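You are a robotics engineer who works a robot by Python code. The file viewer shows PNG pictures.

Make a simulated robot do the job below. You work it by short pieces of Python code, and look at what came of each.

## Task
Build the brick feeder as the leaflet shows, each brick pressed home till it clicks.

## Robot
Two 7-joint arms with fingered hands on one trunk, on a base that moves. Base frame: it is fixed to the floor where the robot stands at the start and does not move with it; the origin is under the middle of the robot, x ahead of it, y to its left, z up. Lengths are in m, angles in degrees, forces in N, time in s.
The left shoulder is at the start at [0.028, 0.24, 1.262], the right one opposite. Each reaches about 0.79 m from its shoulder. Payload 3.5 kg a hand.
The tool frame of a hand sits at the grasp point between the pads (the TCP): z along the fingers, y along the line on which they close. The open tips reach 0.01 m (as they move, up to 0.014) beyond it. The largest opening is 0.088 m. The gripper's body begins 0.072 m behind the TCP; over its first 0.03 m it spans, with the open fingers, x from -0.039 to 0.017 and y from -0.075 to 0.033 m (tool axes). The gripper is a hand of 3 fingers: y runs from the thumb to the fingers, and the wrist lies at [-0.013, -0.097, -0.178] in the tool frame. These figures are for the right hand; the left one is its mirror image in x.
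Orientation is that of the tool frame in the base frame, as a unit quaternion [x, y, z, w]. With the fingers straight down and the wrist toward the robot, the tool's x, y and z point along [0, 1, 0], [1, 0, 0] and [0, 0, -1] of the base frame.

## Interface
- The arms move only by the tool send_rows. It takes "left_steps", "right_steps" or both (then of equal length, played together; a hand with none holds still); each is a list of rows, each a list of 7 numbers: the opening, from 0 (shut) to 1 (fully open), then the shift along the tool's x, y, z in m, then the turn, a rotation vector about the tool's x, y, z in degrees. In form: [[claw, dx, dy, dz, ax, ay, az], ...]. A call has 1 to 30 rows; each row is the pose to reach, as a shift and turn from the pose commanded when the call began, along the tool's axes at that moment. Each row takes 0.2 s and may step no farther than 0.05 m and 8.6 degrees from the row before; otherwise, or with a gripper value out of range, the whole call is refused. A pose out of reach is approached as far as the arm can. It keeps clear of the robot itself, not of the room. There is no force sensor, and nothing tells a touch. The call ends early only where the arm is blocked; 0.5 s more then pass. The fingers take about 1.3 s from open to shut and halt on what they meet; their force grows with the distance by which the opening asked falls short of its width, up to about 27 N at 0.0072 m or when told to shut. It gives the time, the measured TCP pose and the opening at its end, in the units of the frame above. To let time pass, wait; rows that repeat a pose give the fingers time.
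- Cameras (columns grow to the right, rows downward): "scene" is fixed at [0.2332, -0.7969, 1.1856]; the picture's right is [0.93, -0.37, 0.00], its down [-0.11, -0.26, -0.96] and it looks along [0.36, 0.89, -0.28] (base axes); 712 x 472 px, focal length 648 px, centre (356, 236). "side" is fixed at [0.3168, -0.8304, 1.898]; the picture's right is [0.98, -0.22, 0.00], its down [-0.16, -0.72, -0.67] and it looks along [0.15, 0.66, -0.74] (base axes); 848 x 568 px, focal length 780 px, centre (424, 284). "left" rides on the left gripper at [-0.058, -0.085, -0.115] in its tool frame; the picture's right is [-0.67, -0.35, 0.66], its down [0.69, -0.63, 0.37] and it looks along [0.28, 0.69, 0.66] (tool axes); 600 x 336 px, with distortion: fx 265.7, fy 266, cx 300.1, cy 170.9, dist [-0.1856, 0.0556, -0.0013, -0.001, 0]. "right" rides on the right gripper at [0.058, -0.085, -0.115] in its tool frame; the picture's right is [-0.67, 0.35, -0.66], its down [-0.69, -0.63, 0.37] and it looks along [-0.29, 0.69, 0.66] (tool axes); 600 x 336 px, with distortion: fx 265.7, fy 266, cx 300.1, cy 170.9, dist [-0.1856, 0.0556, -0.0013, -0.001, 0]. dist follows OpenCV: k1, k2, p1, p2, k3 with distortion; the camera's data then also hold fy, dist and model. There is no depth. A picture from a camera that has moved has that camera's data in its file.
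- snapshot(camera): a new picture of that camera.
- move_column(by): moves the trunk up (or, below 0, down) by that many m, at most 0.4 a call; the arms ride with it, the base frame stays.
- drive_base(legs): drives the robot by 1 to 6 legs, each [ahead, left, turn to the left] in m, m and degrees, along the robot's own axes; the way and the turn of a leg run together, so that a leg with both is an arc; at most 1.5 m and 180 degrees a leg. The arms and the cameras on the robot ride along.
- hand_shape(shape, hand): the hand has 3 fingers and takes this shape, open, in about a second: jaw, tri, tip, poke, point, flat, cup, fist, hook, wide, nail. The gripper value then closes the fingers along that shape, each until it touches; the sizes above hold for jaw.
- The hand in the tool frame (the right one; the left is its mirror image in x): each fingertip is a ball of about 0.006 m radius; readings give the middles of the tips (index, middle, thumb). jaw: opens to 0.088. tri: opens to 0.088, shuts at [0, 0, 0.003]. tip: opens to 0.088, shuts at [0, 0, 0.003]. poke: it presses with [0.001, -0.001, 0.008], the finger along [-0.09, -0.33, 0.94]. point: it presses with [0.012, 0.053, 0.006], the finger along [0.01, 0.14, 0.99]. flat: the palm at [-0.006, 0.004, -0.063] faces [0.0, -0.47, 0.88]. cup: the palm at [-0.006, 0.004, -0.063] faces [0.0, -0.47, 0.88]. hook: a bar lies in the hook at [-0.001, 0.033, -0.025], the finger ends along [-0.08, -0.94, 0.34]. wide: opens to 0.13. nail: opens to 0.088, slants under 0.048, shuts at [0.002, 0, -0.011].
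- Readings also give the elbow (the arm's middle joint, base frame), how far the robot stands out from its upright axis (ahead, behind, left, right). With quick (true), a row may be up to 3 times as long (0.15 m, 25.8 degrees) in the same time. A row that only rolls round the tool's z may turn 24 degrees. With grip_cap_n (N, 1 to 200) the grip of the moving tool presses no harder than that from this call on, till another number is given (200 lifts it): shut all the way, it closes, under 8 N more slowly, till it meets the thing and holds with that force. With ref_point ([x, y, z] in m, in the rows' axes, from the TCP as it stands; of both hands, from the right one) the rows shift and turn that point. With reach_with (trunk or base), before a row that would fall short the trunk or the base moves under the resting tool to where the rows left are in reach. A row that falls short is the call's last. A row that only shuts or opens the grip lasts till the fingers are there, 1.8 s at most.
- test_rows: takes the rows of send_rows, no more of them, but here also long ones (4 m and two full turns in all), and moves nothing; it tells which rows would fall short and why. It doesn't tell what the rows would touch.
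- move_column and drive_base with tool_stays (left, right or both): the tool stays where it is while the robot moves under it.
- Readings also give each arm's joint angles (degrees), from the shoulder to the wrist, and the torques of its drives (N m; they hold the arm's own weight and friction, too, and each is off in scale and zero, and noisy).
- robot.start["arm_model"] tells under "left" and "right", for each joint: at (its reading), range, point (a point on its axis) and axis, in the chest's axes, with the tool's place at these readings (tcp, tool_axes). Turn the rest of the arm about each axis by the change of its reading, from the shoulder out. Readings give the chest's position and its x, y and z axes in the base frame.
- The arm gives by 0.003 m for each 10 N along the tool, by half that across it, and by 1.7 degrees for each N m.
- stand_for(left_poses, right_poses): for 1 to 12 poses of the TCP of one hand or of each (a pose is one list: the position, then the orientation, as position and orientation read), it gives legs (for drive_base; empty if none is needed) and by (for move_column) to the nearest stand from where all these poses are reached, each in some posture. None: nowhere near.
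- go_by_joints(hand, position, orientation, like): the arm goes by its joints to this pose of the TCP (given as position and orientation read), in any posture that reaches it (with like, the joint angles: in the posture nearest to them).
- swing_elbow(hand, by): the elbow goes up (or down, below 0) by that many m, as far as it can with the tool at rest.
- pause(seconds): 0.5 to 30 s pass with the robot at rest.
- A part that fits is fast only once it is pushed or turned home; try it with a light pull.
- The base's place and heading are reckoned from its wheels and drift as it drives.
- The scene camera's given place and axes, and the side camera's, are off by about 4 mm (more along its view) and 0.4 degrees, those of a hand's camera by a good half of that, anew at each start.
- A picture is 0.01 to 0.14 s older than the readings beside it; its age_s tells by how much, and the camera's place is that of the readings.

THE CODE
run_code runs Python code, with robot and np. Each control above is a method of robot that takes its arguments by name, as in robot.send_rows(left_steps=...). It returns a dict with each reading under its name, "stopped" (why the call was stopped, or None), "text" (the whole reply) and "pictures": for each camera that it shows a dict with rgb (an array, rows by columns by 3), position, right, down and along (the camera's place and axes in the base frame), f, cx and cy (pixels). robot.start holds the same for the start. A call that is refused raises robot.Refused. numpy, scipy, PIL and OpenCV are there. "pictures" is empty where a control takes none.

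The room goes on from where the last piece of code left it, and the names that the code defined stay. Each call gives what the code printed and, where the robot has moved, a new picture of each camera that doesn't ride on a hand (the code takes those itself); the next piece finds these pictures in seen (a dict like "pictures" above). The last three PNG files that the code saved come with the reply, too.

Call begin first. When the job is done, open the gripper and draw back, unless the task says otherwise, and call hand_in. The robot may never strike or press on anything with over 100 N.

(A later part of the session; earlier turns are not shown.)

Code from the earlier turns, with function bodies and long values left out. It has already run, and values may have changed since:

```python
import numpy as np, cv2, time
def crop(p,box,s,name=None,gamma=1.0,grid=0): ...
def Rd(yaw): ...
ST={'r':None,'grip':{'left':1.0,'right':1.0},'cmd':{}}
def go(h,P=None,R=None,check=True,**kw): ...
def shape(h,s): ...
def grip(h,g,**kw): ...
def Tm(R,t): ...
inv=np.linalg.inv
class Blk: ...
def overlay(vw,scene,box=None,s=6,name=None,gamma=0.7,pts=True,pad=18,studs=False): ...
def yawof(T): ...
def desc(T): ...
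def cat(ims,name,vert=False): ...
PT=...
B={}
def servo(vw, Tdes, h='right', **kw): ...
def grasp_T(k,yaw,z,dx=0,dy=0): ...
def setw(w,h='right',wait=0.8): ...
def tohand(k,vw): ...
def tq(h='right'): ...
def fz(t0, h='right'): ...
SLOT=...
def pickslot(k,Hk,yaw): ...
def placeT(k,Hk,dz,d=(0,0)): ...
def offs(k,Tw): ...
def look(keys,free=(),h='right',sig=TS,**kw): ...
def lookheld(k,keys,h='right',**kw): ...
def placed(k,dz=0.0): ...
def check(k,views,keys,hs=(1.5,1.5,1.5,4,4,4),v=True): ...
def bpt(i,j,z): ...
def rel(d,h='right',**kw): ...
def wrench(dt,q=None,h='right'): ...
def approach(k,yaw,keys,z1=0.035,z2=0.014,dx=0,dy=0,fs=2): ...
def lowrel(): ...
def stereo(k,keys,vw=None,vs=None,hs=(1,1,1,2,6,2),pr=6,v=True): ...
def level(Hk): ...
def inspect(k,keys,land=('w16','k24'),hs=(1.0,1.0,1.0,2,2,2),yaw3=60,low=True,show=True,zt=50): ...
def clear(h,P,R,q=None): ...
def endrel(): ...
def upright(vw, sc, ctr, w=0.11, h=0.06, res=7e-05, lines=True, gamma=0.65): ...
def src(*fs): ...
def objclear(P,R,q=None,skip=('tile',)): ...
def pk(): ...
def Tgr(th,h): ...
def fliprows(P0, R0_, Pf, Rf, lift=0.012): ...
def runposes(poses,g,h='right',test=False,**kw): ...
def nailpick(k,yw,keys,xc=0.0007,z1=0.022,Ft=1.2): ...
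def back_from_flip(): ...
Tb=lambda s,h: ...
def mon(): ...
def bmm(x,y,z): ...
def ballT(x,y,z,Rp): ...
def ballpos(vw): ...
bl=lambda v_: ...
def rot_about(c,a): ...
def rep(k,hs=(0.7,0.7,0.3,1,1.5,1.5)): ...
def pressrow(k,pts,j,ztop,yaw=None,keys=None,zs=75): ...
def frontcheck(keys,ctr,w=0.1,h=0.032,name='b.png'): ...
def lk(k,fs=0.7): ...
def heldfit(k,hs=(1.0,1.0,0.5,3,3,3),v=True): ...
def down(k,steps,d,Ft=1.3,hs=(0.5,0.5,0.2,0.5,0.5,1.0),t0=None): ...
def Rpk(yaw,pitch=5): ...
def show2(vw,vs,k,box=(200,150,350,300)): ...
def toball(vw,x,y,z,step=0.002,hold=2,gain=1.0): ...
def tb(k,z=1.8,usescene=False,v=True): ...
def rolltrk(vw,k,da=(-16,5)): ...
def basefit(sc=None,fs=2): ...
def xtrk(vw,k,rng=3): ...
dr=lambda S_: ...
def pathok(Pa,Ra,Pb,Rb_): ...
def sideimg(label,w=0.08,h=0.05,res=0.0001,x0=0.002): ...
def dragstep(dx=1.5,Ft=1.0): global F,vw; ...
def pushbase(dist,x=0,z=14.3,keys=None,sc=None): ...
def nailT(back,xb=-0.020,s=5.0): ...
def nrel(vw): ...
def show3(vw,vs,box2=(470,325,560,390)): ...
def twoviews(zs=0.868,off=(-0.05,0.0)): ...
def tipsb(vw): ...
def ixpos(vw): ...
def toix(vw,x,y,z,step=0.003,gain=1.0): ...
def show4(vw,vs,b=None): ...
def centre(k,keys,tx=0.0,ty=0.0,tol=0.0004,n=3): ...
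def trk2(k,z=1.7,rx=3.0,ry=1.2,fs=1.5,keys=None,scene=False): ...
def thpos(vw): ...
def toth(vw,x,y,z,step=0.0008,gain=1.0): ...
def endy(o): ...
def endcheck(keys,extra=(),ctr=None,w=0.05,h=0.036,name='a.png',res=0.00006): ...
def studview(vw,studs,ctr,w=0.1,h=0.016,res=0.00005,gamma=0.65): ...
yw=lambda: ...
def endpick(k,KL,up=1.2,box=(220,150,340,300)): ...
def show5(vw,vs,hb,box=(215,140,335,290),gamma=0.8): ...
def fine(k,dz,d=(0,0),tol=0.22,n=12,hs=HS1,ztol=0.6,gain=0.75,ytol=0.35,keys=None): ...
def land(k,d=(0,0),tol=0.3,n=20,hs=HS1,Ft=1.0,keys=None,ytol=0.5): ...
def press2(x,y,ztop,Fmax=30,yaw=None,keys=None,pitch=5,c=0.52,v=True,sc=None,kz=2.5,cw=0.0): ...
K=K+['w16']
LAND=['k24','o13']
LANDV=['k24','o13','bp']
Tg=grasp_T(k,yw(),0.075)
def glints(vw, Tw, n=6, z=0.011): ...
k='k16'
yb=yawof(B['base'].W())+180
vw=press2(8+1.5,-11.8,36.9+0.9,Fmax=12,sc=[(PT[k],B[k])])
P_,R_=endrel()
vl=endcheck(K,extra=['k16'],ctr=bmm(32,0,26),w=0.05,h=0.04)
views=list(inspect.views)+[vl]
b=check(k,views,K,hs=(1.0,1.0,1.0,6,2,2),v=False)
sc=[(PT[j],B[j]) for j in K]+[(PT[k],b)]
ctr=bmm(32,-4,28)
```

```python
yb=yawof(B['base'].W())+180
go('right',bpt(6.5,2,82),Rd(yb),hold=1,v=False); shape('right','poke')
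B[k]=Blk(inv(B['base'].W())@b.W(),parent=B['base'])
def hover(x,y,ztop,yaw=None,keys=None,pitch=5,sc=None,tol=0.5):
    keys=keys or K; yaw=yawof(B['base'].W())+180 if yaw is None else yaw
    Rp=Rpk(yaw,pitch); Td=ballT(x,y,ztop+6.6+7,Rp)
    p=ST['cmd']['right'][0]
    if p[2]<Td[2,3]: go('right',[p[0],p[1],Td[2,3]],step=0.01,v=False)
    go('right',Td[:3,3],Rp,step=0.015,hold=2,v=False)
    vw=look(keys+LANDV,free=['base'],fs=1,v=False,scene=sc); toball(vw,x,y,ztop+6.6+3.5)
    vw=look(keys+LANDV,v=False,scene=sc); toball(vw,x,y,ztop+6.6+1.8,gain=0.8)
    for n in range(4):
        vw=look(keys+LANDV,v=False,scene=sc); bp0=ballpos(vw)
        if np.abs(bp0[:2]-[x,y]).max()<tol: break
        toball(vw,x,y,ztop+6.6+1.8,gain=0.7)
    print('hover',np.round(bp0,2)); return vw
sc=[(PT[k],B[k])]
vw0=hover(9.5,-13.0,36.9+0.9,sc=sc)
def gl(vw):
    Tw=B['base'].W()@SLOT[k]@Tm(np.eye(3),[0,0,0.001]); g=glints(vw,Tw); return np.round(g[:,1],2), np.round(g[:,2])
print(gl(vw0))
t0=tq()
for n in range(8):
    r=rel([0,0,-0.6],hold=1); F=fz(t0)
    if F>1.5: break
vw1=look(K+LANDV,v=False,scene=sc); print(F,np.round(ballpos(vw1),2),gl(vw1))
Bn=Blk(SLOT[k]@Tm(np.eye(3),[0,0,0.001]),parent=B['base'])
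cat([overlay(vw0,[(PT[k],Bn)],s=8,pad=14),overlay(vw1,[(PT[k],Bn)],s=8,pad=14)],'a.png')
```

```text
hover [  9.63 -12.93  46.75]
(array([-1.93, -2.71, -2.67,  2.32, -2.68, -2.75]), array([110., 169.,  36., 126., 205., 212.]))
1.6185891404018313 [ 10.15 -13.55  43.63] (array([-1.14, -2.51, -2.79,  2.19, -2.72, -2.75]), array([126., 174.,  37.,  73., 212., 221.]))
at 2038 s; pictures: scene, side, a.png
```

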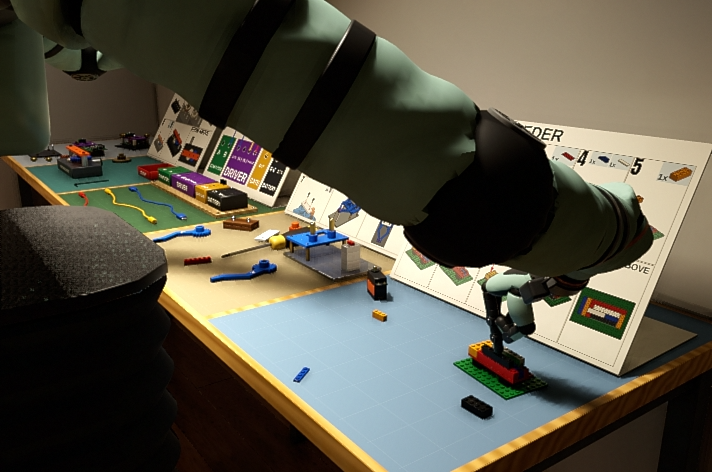

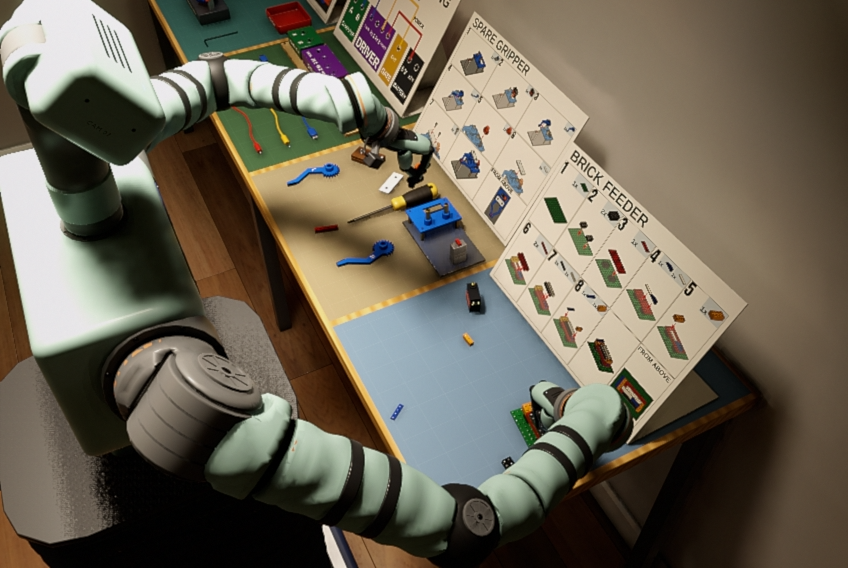

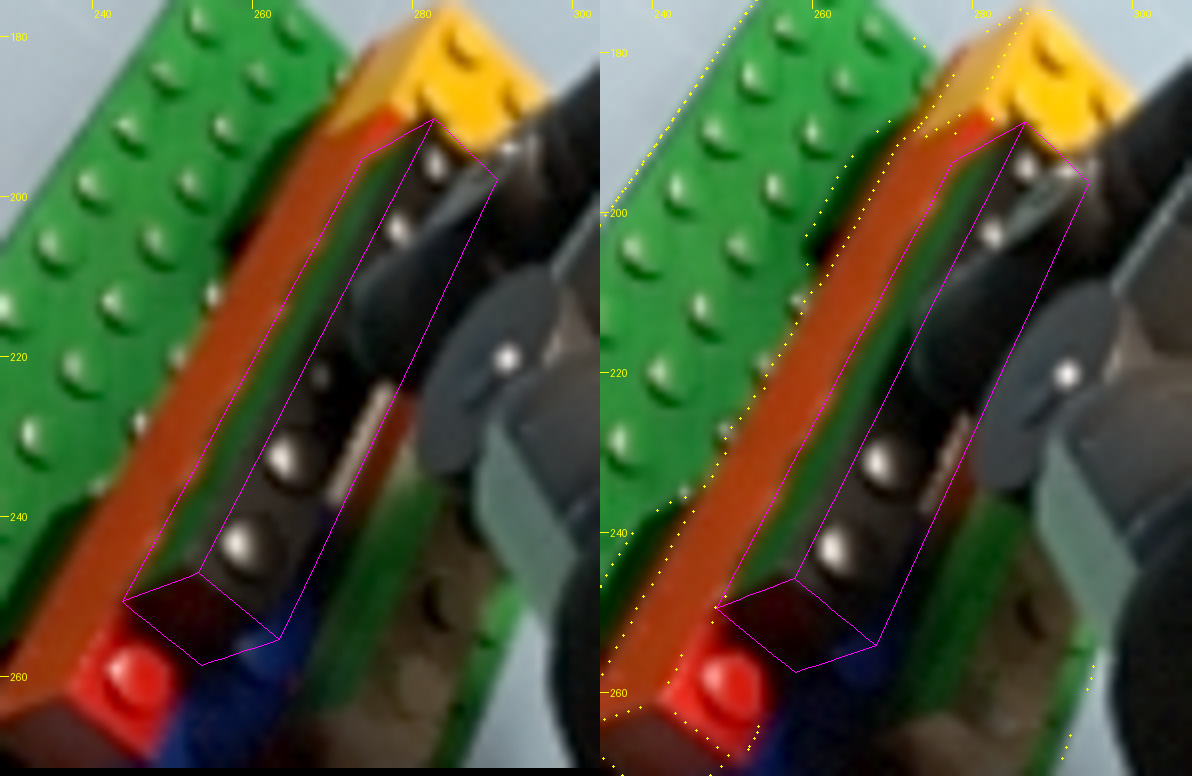

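```python
def gl2(vw):
    Tw=B['base'].W()@SLOT[k]@Tm(np.eye(3),[0,0,0.001]); g=glints(vw,Tw)
    Tr=B['base'].W()@Tm(np.eye(3),[0.036,-0.012,0.016]); g2=glints(vw,Tr,n=1)
    return np.round(g[[1,4,5],1],2), np.round(g2[0,1],2)
print(gl2(vw1))
Rb=B['base'].W()[:3,:3]
rel([0,0,-0.5],hold=1)
for n in range(5):
    r=rel(Rb@np.array([0,0.7,-0.1]),step=0.001,hold=2); F=fz(t0)
    vw2=look(K+LANDV,free=['base'],fs=0.5,v=False,scene=sc); g=gl2(vw2); print(round(F,1),np.round(ballpos(vw2),2),g,np.round(wrench(tq()-t0),1),desc(B['base'].W()))
    if np.mean(g[0][1:])-g[1]>-0.25: break
cat([overlay(vw1,[(PT[k],Bn)],s=8,pad=14),overlay(vw2,[(PT[k],Bn)],s=8,pad=14)],'a.png')
```

```text
(array([-2.51, -2.72, -2.75]), np.float64(-1.8))
1.6 [ 10.73 -13.01  43.46] (array([-2.54, -2.62, -2.74]), np.float64(-1.78)) [-0.7 -0.4  2.1] xyz mm [ 658.44 -201.44  799.32] rpy [  0.     0.   -80.42]
2.9 [ 10.61 -12.98  43.33] (array([-2.35, -1.57, -2.72]), np.float64(-1.7)) [-0.4 -1.4  4.3] xyz mm [ 658.58 -201.29  799.32] rpy [  0.     0.   -80.42]
3.8 [ 11.28 -12.73  43.45] (array([-2.36, -2.62, -2.67]), np.float64(-1.76)) [-1.2 -0.8  4.9] xyz mm [ 658.71 -201.4   799.32] rpy [  0.     0.   -80.42]
3.7 [ 11.09 -12.36  43.13] (array([-2.13, -2.55, -2.6 ]), np.float64(-1.78)) [-1.2 -0.7  4.6] xyz mm [ 659.06 -201.06  799.32] rpy [  0.     0.   -80.51]
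3.7 [ 11.16 -12.27  43.41] (array([-1.93, -2.42, -2.55]), np.float64(-1.79)) [-1.2 -1.   5. ] xyz mm [ 659.65 -200.5   799.32] rpy [  0.     0.   -80.52]
at 2042 s; pictures: scene, side, a.png
```

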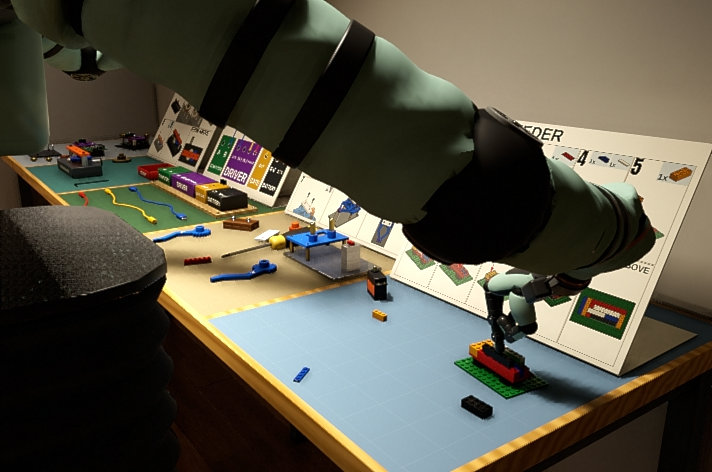

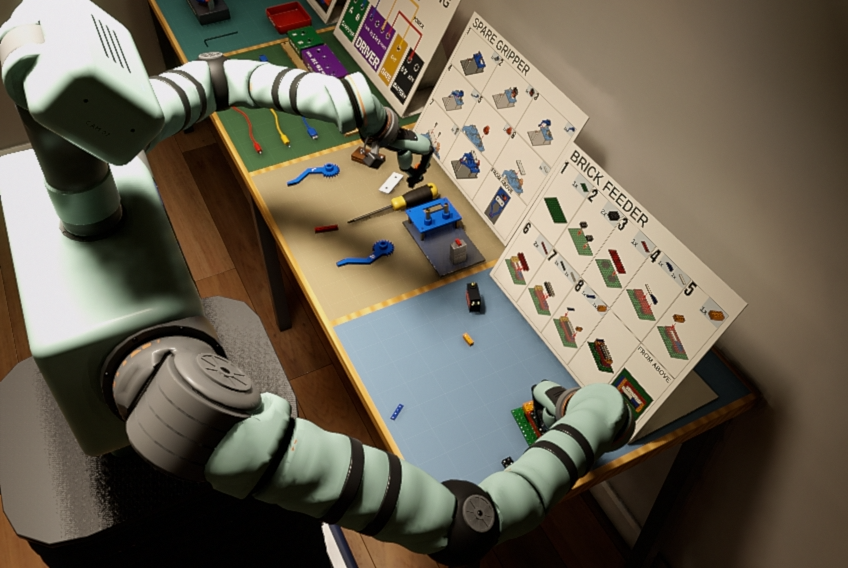

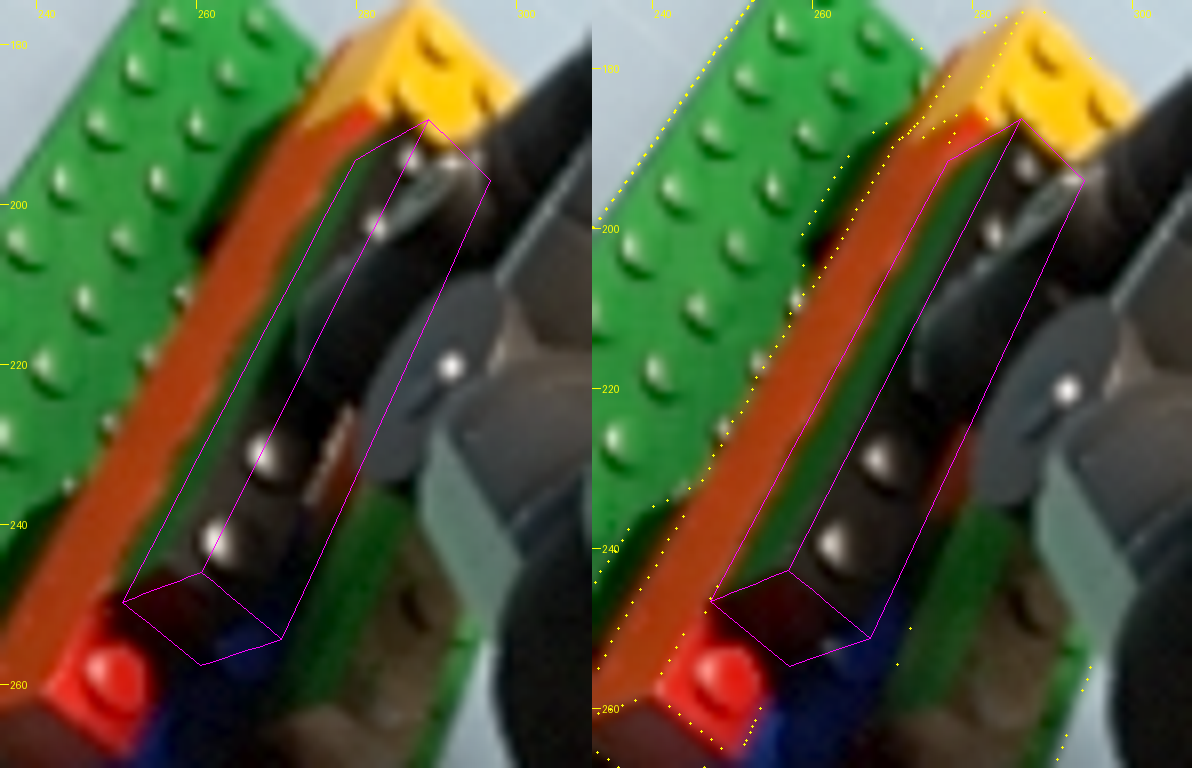

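```python
for n in range(3):
    r=rel(Rb@np.array([0,0.8,0.1]),step=0.001,hold=1); F=fz(t0)
    vw2=look(K+LANDV,free=['base'],fs=0.7,v=False,scene=sc); g=gl2(vw2); print(round(F,1),np.round(ballpos(vw2),2),g,np.round(wrench(tq()-t0),1),desc(B['base'].W()))
    if np.mean(g[0][1:])-g[1]>-0.25: break
rel([0,0,2.5],step=0.001,hold=1); rel([0,0,8],step=0.005,hold=2)
vw3=look(K+LANDV,free=['base'],fs=2,v=False,scene=sc); print(gl2(vw3),desc(B['base'].W()))
def endlook(k,hs=(1.0,1.0,1.0,6,2,2),ctr=(32,-4,28),extra=()):
    rel([0,0,25],step=0.01,hold=1); shape('right','tip'); setw(0.05)
    P_,R_=endrel(); print(objclear(P_,R_), clear('right',P_,R_))
    vl=endcheck(K,extra=[k],ctr=bmm(32,0,26),w=0.05,h=0.04)
    b=check(k,[vl]+list(extra),K,hs=hs,v=False)
    sc=[(PT[j],B[j]) for j in K]+[(PT[k],b)]; ctr=bmm(*ctr)
    cat([upright(vl,sc,ctr,w=0.04,h=0.025,res=0.00005,gamma=0.45),upright(vl,sc,ctr,w=0.04,h=0.025,res=0.00005,lines=False,gamma=0.45)],'a.png')
    return vl,b
placed(k,1.2)
vl,b=endlook(k,extra=[vw3])
```

```text
1.9 [ 11.54 -12.17  43.62] (array([-1.91, -2.35, -2.5 ]), np.float64(-1.72)) [-0.6 -0.8  2.8] xyz mm [ 659.17 -200.61  799.32] rpy [  0.     0.   -80.87]
3.9 [ 11.9  -11.96  43.63] (array([-1.8 , -2.04, -2.12]), np.float64(-1.77)) [-0.8 -0.3  4.4] xyz mm [ 659.25 -200.59  799.32] rpy [  0.    0.  -80.9]
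5.3 [ 11.4  -11.58  43.71] (array([-0.43, -1.8 , -2.06]), np.float64(-1.74)) [-1.1  0.2  5.3] xyz mm [ 659.41 -200.39  799.32] rpy [  0.     0.   -80.89]
(array([-1.45, -1.85, -1.61]), np.float64(-1.76)) xyz mm [ 659.75 -200.55  799.32] rpy [  0.     0.   -80.96]
grip right 0.0517 [[-0.0005, 0.0314, 0.0043], [-0.0068, -0.0029, -0.0389], [0.0, -0.0316, 0.0029]] None
0.0518 [[-0.0005, 0.0314, 0.0043], [-0.0068, -0.0029, -0.0389], [0.0, -0.0316, 0.0029]]
(0.036, 'base') [0.0165 0.0453 0.0244]
k16 offs [-0.62  0.43  0.69  0.25 -0.34 -0.26] sd [0.32 0.16 0.32 0.94 0.79 0.27]
at 2055 s; pictures: scene, side, a.png
```

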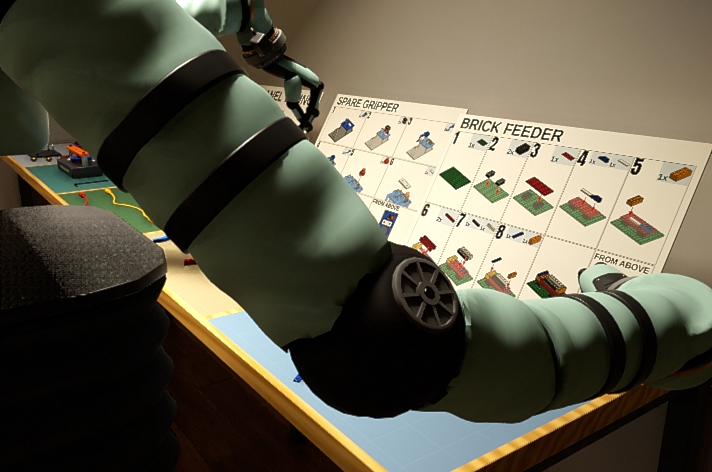

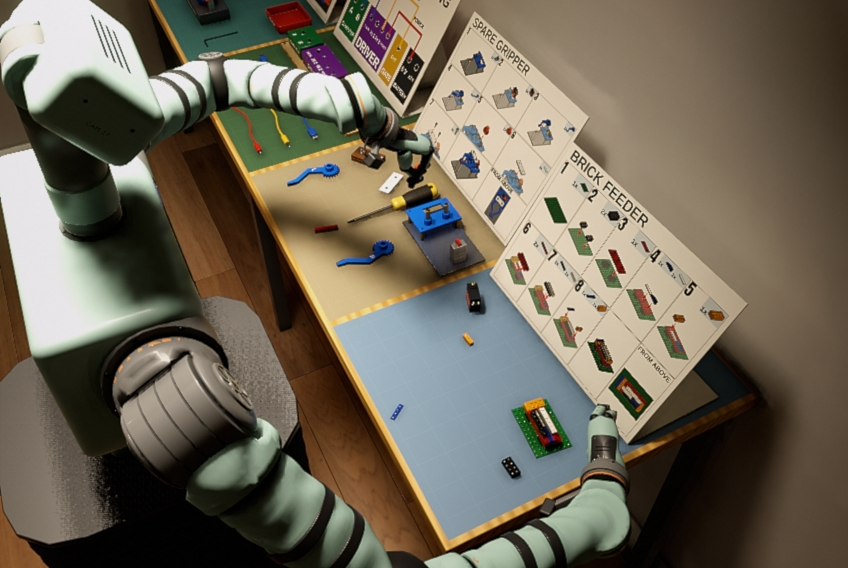

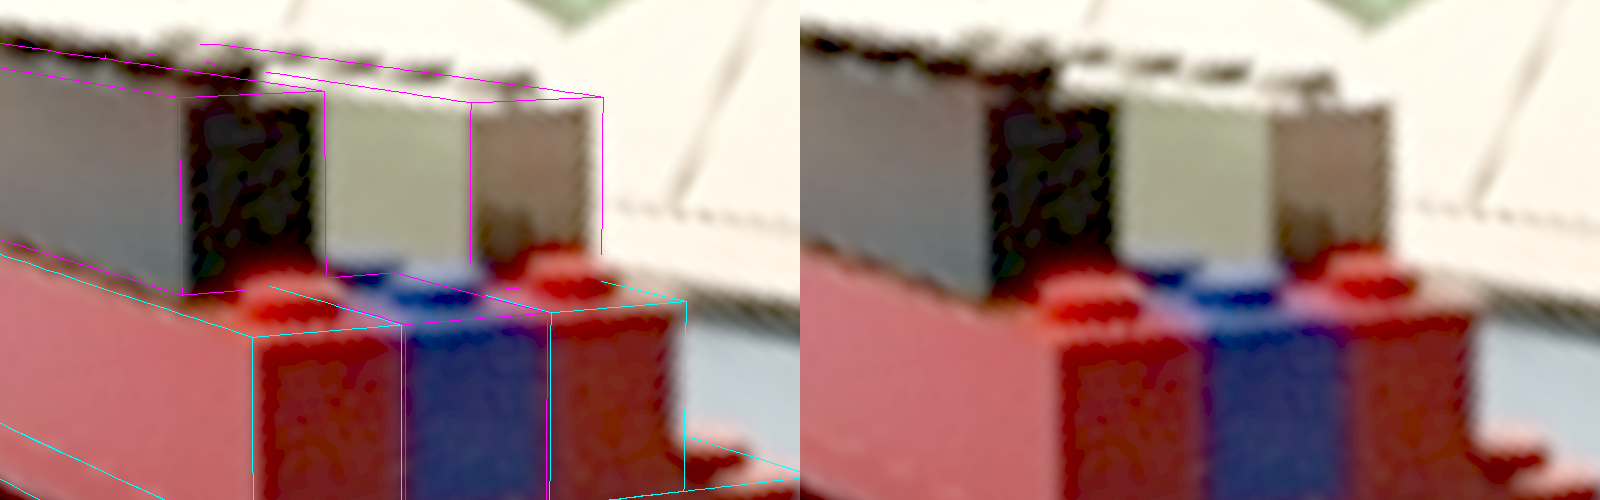

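```python
yb=yawof(B['base'].W())+180
go('right',bpt(6.5,2,82),Rd(yb),hold=1,v=False); shape('right','poke')
placed(k,1.1); sc=[(PT[k],B[k])]
vw=press2(21,-11.8,36.9+1.1,Fmax=26,sc=sc)
print(gl2(vw))
cat([crop(press2.loaded.pic() if False else press2.loaded,(220,160,330,290),6) if False else overlay(press2.loaded,[(PT[k],B[k])],s=6,pad=14),overlay(vw,[(PT[k],B[k])],s=6,pad=14)],'a.png')
```

```text
press [ 21.2 -11.5  47.4] [1.5, (6.2, -2.1, -0.8, 0.1), (9.8, -1.4, -0.5, -1.1), (14.7, -1.7, -0.8, -1.2), (20.5, -1.4, -1.0, -1.4), (24.8, -3.0, -0.2, -1.8)] [-2.6  2.3 23.3] [0.0016, 0.0, 0.0021]
  base xyz mm [ 661.51 -197.45  799.32] rpy [  0.     0.   -80.37] [0.6 1.6]
(array([-1.49,  0.28, -2.33]), np.float64(-1.77))
at 2076 s; pictures: scene, side, a.png
```

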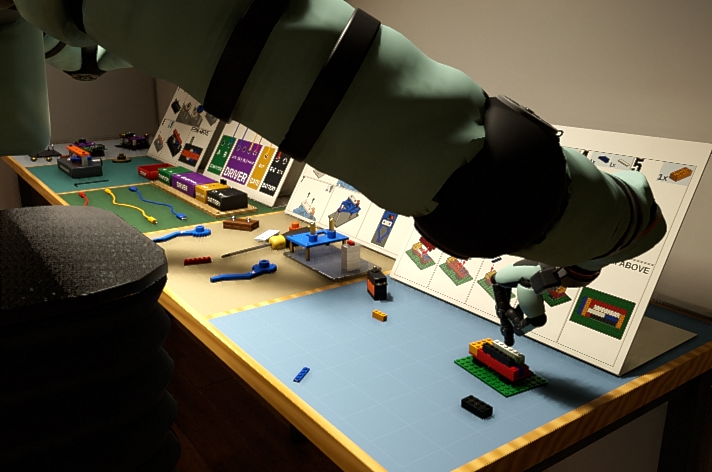

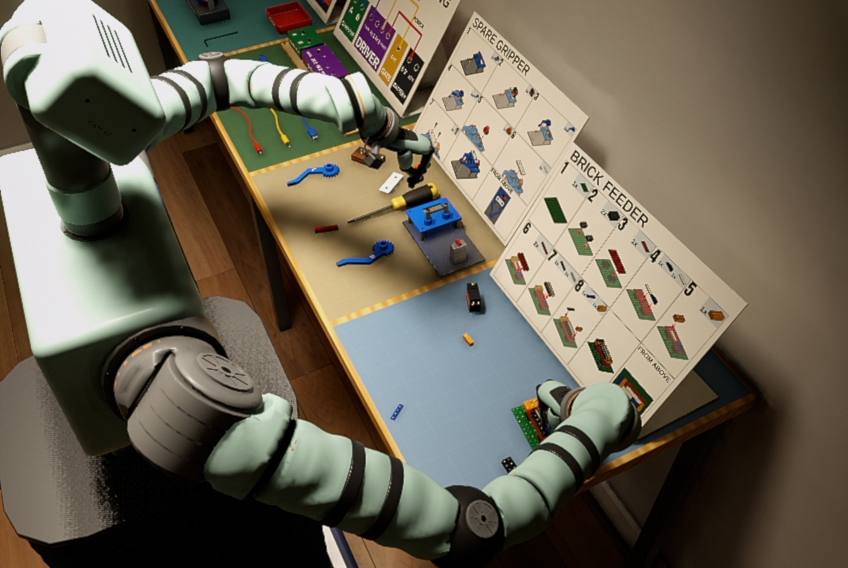

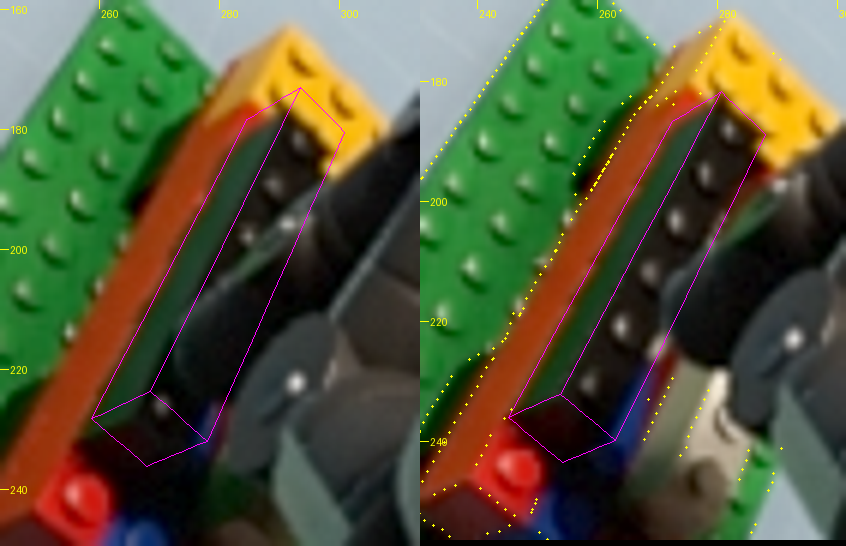

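```python
placed(k,0.5); sc=[(PT[k],B[k])]
vw=press2(-2.5,-11.9,37.9,Fmax=32,sc=sc)
ld=press2.loaded
placed(k,0.0)
vl,b=endlook(k,extra=[vw])
```

```text
press [ -2.7 -11.4  46.5] [1.6, (8.0, -1.0, 1.4, -0.5), (16.2, 0.3, 0.5, -0.6), (19.6, -1.1, 0.5, -1.2), (25.6, -1.3, 0.5, -1.2), (27.7, -1.4, -0.4, -1.1), (31.4, -1.0, 1.5, -1.6)] [-6.2  1.5 31.4] [0.002, 0.0011, 0.0027]
  base xyz mm [ 661.89 -190.95  799.32] rpy [  0.     0.   -81.54] [0.5 6.8]
grip right 0.0492 [[0.0001, 0.031, 0.003], [-0.008, -0.0032, -0.0396], [0.0001, -0.0302, 0.003]] None
0.0505 [[0.0003, 0.031, 0.0024], [-0.008, -0.0032, -0.0396], [0.0001, -0.0302, 0.003]]
(0.036, 'base') [0.0165 0.042  0.0244]
k16 offs [-0.39  0.4  -0.16  0.98 -0.88 -0.31] sd [0.31 0.12 0.22 1.   0.48 0.21]
at 2105 s; pictures: scene, side, a.png
```

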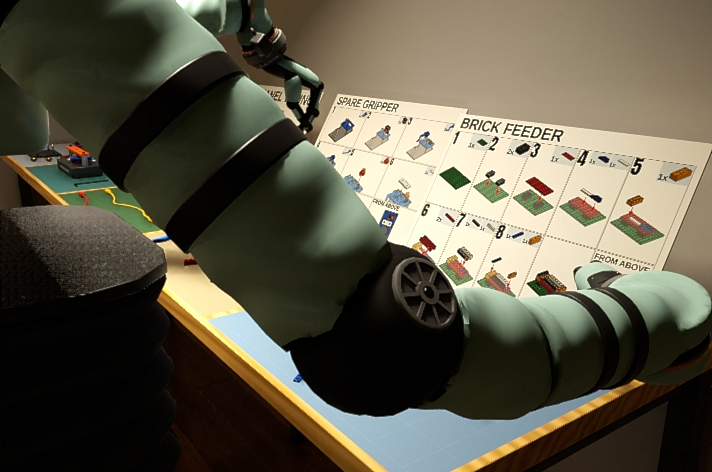

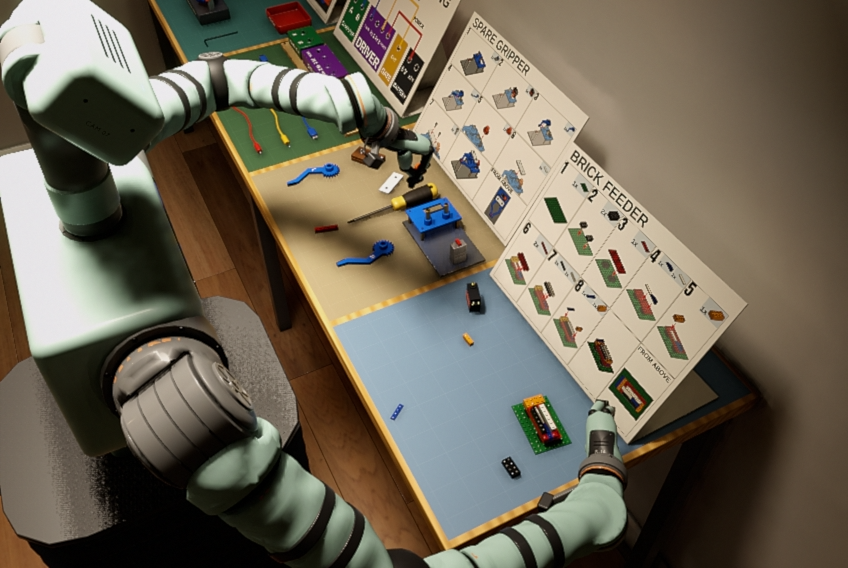

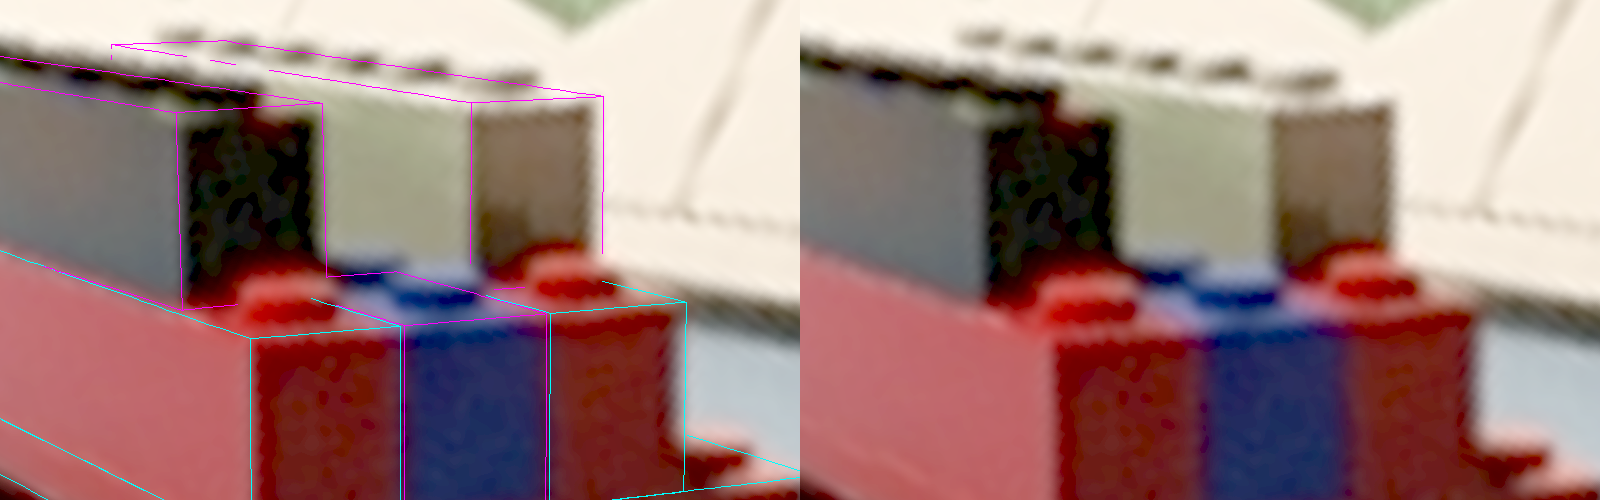

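```python
P_,R_=lowrel(); print(objclear(P_,R_), clear('right',P_,R_))
vf=frontcheck(K+['k16'],bmm(0,-16,20),w=0.11,h=0.04,name='a.png')
b=check(k,[vf,vl],K,hs=(1.0,1.0,1.0,3,2,2),v=False)
```

```text
(0.02, 'k24') [0.0182 0.104  0.0234]
k16 offs [ 0.32 -0.07  0.33  0.13 -0.08 -0.33] sd [0.13 0.2  0.09 1.33 0.18 0.29]
at 2110 s; pictures: scene, side, a.png
```

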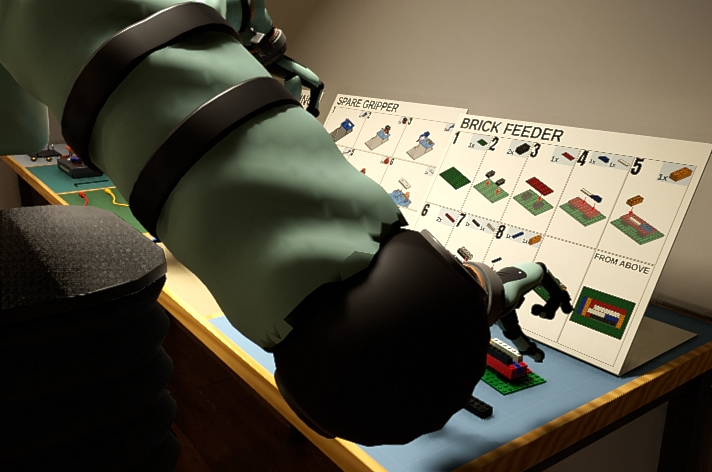

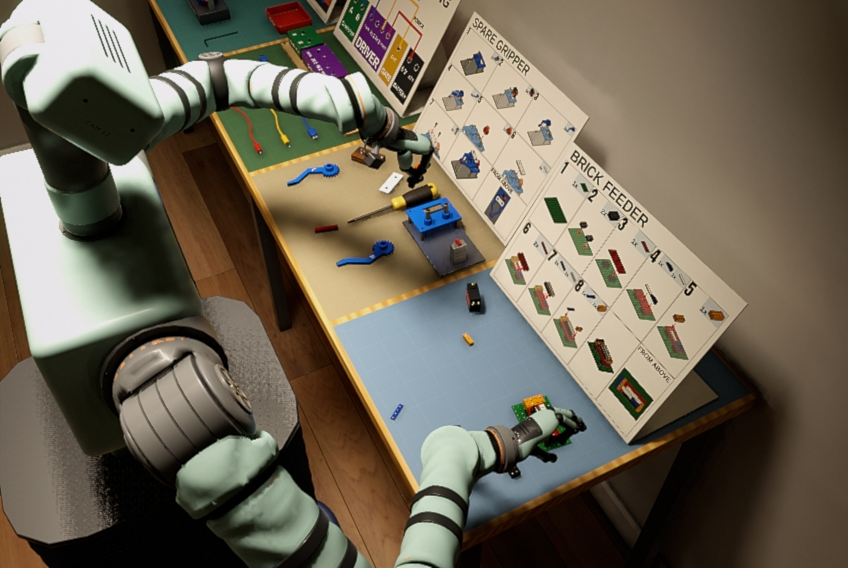

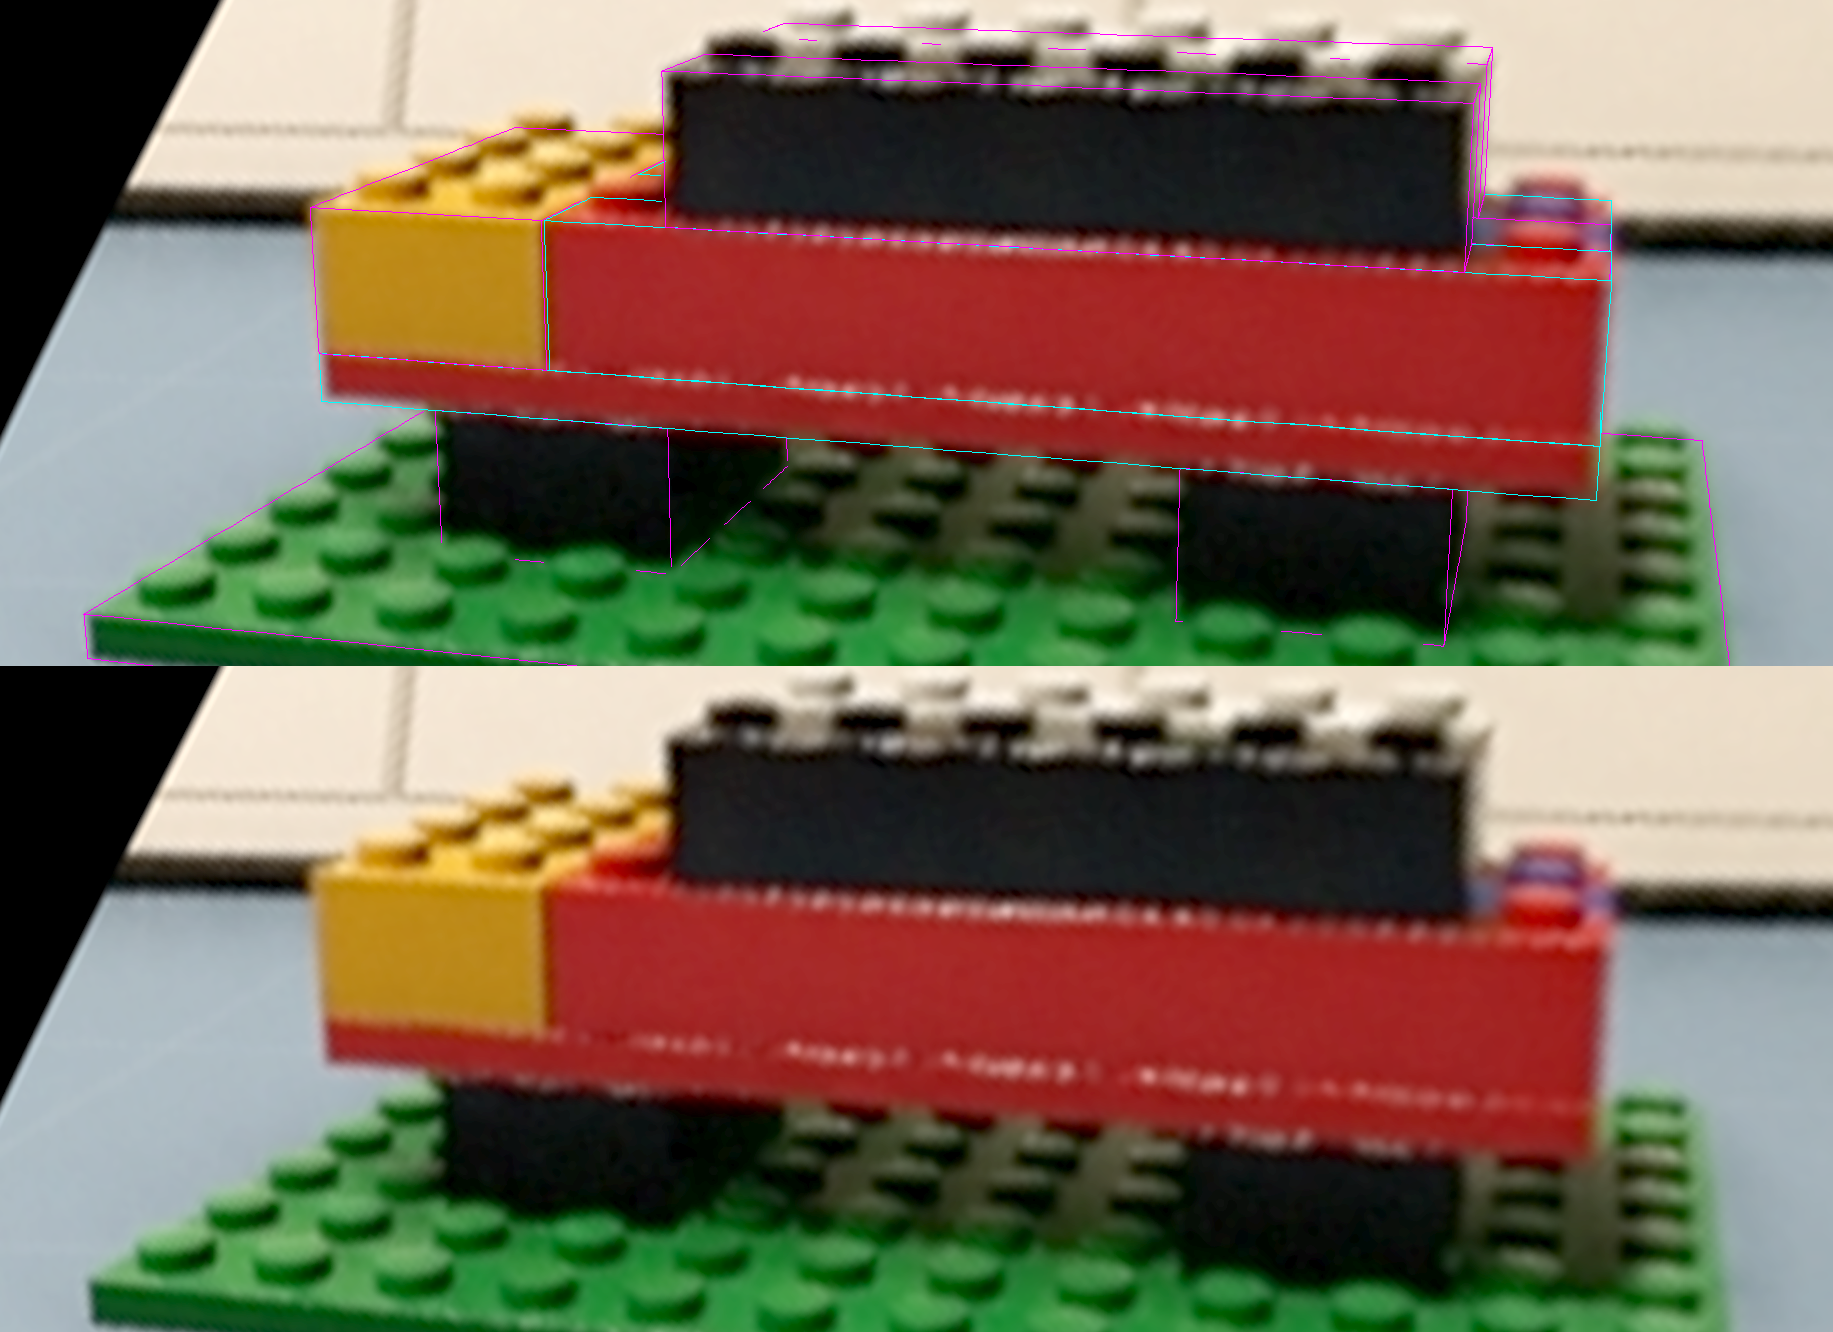

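```python
if 'k16' not in K: K.append('k16')
placed('k16',0.0)
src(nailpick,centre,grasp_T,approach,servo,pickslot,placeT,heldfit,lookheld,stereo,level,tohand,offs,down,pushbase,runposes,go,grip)
print(K,LAND,LANDV); print({k_:desc(B[k_].W()) for k_ in ['bp','o13','k24','base']})
```

```text
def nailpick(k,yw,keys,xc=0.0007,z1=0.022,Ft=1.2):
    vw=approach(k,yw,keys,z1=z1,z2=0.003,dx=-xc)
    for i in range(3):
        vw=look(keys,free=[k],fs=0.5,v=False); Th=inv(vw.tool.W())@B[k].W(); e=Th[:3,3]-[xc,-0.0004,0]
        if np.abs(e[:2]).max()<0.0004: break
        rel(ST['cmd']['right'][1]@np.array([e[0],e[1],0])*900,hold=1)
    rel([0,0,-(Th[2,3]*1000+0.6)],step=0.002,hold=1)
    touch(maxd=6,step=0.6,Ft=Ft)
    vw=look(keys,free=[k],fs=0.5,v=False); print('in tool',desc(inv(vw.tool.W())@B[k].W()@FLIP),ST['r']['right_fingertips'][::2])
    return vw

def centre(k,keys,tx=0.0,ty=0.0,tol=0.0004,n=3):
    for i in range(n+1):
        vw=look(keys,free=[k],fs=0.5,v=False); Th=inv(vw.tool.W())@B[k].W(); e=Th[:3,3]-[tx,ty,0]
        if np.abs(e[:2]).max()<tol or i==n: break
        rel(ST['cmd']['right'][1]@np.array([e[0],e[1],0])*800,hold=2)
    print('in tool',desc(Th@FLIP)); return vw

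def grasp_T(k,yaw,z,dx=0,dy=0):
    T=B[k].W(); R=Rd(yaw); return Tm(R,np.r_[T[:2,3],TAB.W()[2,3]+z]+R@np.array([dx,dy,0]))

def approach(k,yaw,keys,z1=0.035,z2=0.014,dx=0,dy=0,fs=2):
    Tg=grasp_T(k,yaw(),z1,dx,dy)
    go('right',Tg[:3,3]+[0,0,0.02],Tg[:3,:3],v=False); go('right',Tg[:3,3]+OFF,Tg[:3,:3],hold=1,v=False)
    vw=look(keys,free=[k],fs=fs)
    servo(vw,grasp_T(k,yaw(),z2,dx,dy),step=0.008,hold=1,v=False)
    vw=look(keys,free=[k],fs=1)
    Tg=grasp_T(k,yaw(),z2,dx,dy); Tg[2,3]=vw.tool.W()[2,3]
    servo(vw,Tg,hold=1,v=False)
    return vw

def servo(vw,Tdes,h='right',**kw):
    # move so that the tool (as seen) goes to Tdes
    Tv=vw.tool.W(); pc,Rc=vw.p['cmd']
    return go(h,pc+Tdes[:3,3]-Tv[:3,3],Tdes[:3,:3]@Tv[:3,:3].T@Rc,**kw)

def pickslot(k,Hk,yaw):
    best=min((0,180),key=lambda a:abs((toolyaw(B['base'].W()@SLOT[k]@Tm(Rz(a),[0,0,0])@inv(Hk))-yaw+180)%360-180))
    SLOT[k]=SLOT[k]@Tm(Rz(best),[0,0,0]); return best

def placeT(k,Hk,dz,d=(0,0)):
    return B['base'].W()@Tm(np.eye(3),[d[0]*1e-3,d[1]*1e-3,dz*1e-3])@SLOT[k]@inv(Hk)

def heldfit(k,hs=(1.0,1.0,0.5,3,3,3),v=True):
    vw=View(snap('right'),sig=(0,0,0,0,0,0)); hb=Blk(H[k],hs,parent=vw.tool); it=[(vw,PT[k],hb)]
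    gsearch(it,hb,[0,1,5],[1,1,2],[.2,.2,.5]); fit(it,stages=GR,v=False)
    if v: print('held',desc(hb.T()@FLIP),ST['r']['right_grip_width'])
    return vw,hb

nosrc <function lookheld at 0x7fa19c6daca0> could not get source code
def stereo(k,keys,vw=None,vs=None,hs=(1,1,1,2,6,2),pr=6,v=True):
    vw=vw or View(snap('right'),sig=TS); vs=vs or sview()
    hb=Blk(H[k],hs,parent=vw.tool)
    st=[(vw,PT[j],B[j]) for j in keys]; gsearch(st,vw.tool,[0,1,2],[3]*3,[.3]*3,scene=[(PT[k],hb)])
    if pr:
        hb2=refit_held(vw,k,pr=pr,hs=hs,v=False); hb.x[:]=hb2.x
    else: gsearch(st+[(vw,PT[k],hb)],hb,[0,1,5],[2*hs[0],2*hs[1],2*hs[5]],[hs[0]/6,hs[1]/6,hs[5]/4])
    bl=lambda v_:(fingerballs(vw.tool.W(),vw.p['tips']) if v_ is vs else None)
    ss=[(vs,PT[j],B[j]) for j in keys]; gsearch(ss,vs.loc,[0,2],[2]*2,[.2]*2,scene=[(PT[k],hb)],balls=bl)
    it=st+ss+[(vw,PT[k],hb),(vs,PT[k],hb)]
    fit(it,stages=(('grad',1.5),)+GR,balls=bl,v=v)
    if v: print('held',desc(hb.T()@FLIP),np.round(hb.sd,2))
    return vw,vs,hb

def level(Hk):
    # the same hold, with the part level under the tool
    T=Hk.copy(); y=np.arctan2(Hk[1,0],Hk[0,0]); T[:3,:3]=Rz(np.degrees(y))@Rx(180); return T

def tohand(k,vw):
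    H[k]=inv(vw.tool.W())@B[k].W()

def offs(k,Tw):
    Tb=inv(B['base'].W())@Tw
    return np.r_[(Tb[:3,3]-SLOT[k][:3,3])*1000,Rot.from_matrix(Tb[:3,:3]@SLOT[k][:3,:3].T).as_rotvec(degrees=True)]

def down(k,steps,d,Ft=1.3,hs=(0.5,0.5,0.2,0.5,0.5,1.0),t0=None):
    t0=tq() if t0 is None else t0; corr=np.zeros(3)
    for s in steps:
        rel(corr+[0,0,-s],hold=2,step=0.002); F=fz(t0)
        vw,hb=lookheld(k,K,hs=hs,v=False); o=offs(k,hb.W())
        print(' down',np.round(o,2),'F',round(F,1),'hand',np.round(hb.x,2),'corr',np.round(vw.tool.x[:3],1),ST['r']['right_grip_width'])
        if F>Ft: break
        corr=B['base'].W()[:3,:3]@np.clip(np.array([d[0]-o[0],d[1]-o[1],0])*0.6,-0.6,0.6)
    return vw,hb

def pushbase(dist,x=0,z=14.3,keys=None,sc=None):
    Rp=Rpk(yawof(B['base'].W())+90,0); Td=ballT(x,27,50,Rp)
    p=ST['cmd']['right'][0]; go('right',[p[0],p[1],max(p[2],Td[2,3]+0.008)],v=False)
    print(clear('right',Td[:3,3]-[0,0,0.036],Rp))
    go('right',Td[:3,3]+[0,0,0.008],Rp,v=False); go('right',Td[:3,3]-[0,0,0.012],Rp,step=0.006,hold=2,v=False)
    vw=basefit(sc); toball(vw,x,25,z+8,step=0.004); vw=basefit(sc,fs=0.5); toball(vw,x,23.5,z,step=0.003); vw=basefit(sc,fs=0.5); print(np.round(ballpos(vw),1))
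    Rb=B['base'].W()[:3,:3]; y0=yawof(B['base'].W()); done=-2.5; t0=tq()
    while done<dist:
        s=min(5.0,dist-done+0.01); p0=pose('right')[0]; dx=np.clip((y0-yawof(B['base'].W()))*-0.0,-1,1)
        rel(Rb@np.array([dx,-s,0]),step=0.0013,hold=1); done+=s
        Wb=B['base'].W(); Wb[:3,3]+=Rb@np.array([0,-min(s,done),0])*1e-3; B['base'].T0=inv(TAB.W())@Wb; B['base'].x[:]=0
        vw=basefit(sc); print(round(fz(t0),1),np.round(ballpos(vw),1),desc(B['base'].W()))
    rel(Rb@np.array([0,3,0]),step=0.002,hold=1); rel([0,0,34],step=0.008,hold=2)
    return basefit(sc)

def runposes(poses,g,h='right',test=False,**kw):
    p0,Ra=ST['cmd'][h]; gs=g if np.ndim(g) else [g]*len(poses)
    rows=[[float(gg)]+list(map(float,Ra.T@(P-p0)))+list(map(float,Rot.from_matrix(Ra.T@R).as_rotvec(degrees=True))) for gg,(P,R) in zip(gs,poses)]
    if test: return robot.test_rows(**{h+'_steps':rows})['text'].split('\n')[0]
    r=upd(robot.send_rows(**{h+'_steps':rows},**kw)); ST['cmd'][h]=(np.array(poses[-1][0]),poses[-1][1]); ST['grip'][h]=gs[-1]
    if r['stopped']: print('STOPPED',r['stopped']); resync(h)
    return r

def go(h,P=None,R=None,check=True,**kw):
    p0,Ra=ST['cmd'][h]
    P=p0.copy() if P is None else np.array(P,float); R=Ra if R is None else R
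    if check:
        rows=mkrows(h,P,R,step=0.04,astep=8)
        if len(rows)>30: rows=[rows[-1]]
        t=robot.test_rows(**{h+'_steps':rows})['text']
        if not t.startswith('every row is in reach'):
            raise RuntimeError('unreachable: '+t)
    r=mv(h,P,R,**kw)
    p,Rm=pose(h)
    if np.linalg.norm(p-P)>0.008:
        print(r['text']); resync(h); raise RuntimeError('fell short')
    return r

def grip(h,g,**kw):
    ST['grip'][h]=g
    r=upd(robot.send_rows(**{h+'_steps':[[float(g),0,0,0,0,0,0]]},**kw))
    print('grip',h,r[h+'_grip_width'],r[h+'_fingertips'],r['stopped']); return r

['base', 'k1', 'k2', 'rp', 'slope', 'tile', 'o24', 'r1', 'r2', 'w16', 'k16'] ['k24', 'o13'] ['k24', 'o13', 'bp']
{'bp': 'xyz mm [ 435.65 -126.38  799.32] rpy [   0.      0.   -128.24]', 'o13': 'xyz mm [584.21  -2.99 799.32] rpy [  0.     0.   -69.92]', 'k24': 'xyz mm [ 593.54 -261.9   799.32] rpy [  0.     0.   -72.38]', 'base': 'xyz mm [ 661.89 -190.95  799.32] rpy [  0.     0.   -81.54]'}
at 2110 s; pictures: none, as the robot has not moved
```

```python
k='bp'
p=ST['cmd']['right'][0]
go('right',[p[0]-0.02,p[1]+0.01,0.92],Rd(30),v=False)
yw=lambda: yawof(B['bp'].W())+180
Tg=grasp_T(k,yw(),0.075)
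print(yw(), clear('right',Tg[:3,3],Tg[:3,:3]))
go('right',Tg[:3,3],Tg[:3,:3],hold=2,v=False)
shape('right','nail'); setw(0.042)
vw=look([k],free=[k],fs=3)
cat([overlay(vw,[(PT[k],B[k])],s=8,pad=25)],'a.png'); print(ST['r']['right_joint angles'])
```

```text
Traceback (most recent call last):
  File "code264", line 3, in <module>
    go('right',[p[0]-0.02,p[1]+0.01,0.92],Rd(30),v=False)
    ~~^^^^^^^^^^^^^^^^^^^^^^^^^^^^^^^^^^^^^^^^^^^^^^^^^^^
  File "code8", line 11, in go
    raise RuntimeError('unreachable: '+t)
RuntimeError: unreachable: right hand would fall short: row 6 (row 6: joint 3, 5 at its end (1 is at the shoulder); short by 0.007 m and 7.0 degrees; another posture of the arm reaches the last pose; with reach_with the robot looks for a place from which the rows are in reach)
right fingertips at the last pose, as now bent (base frame): [[0.671, -0.257, 0.918], [0.646, -0.28, 0.961], [0.618, -0.288, 0.918]]
at 2110 s; pictures: scene, side
```

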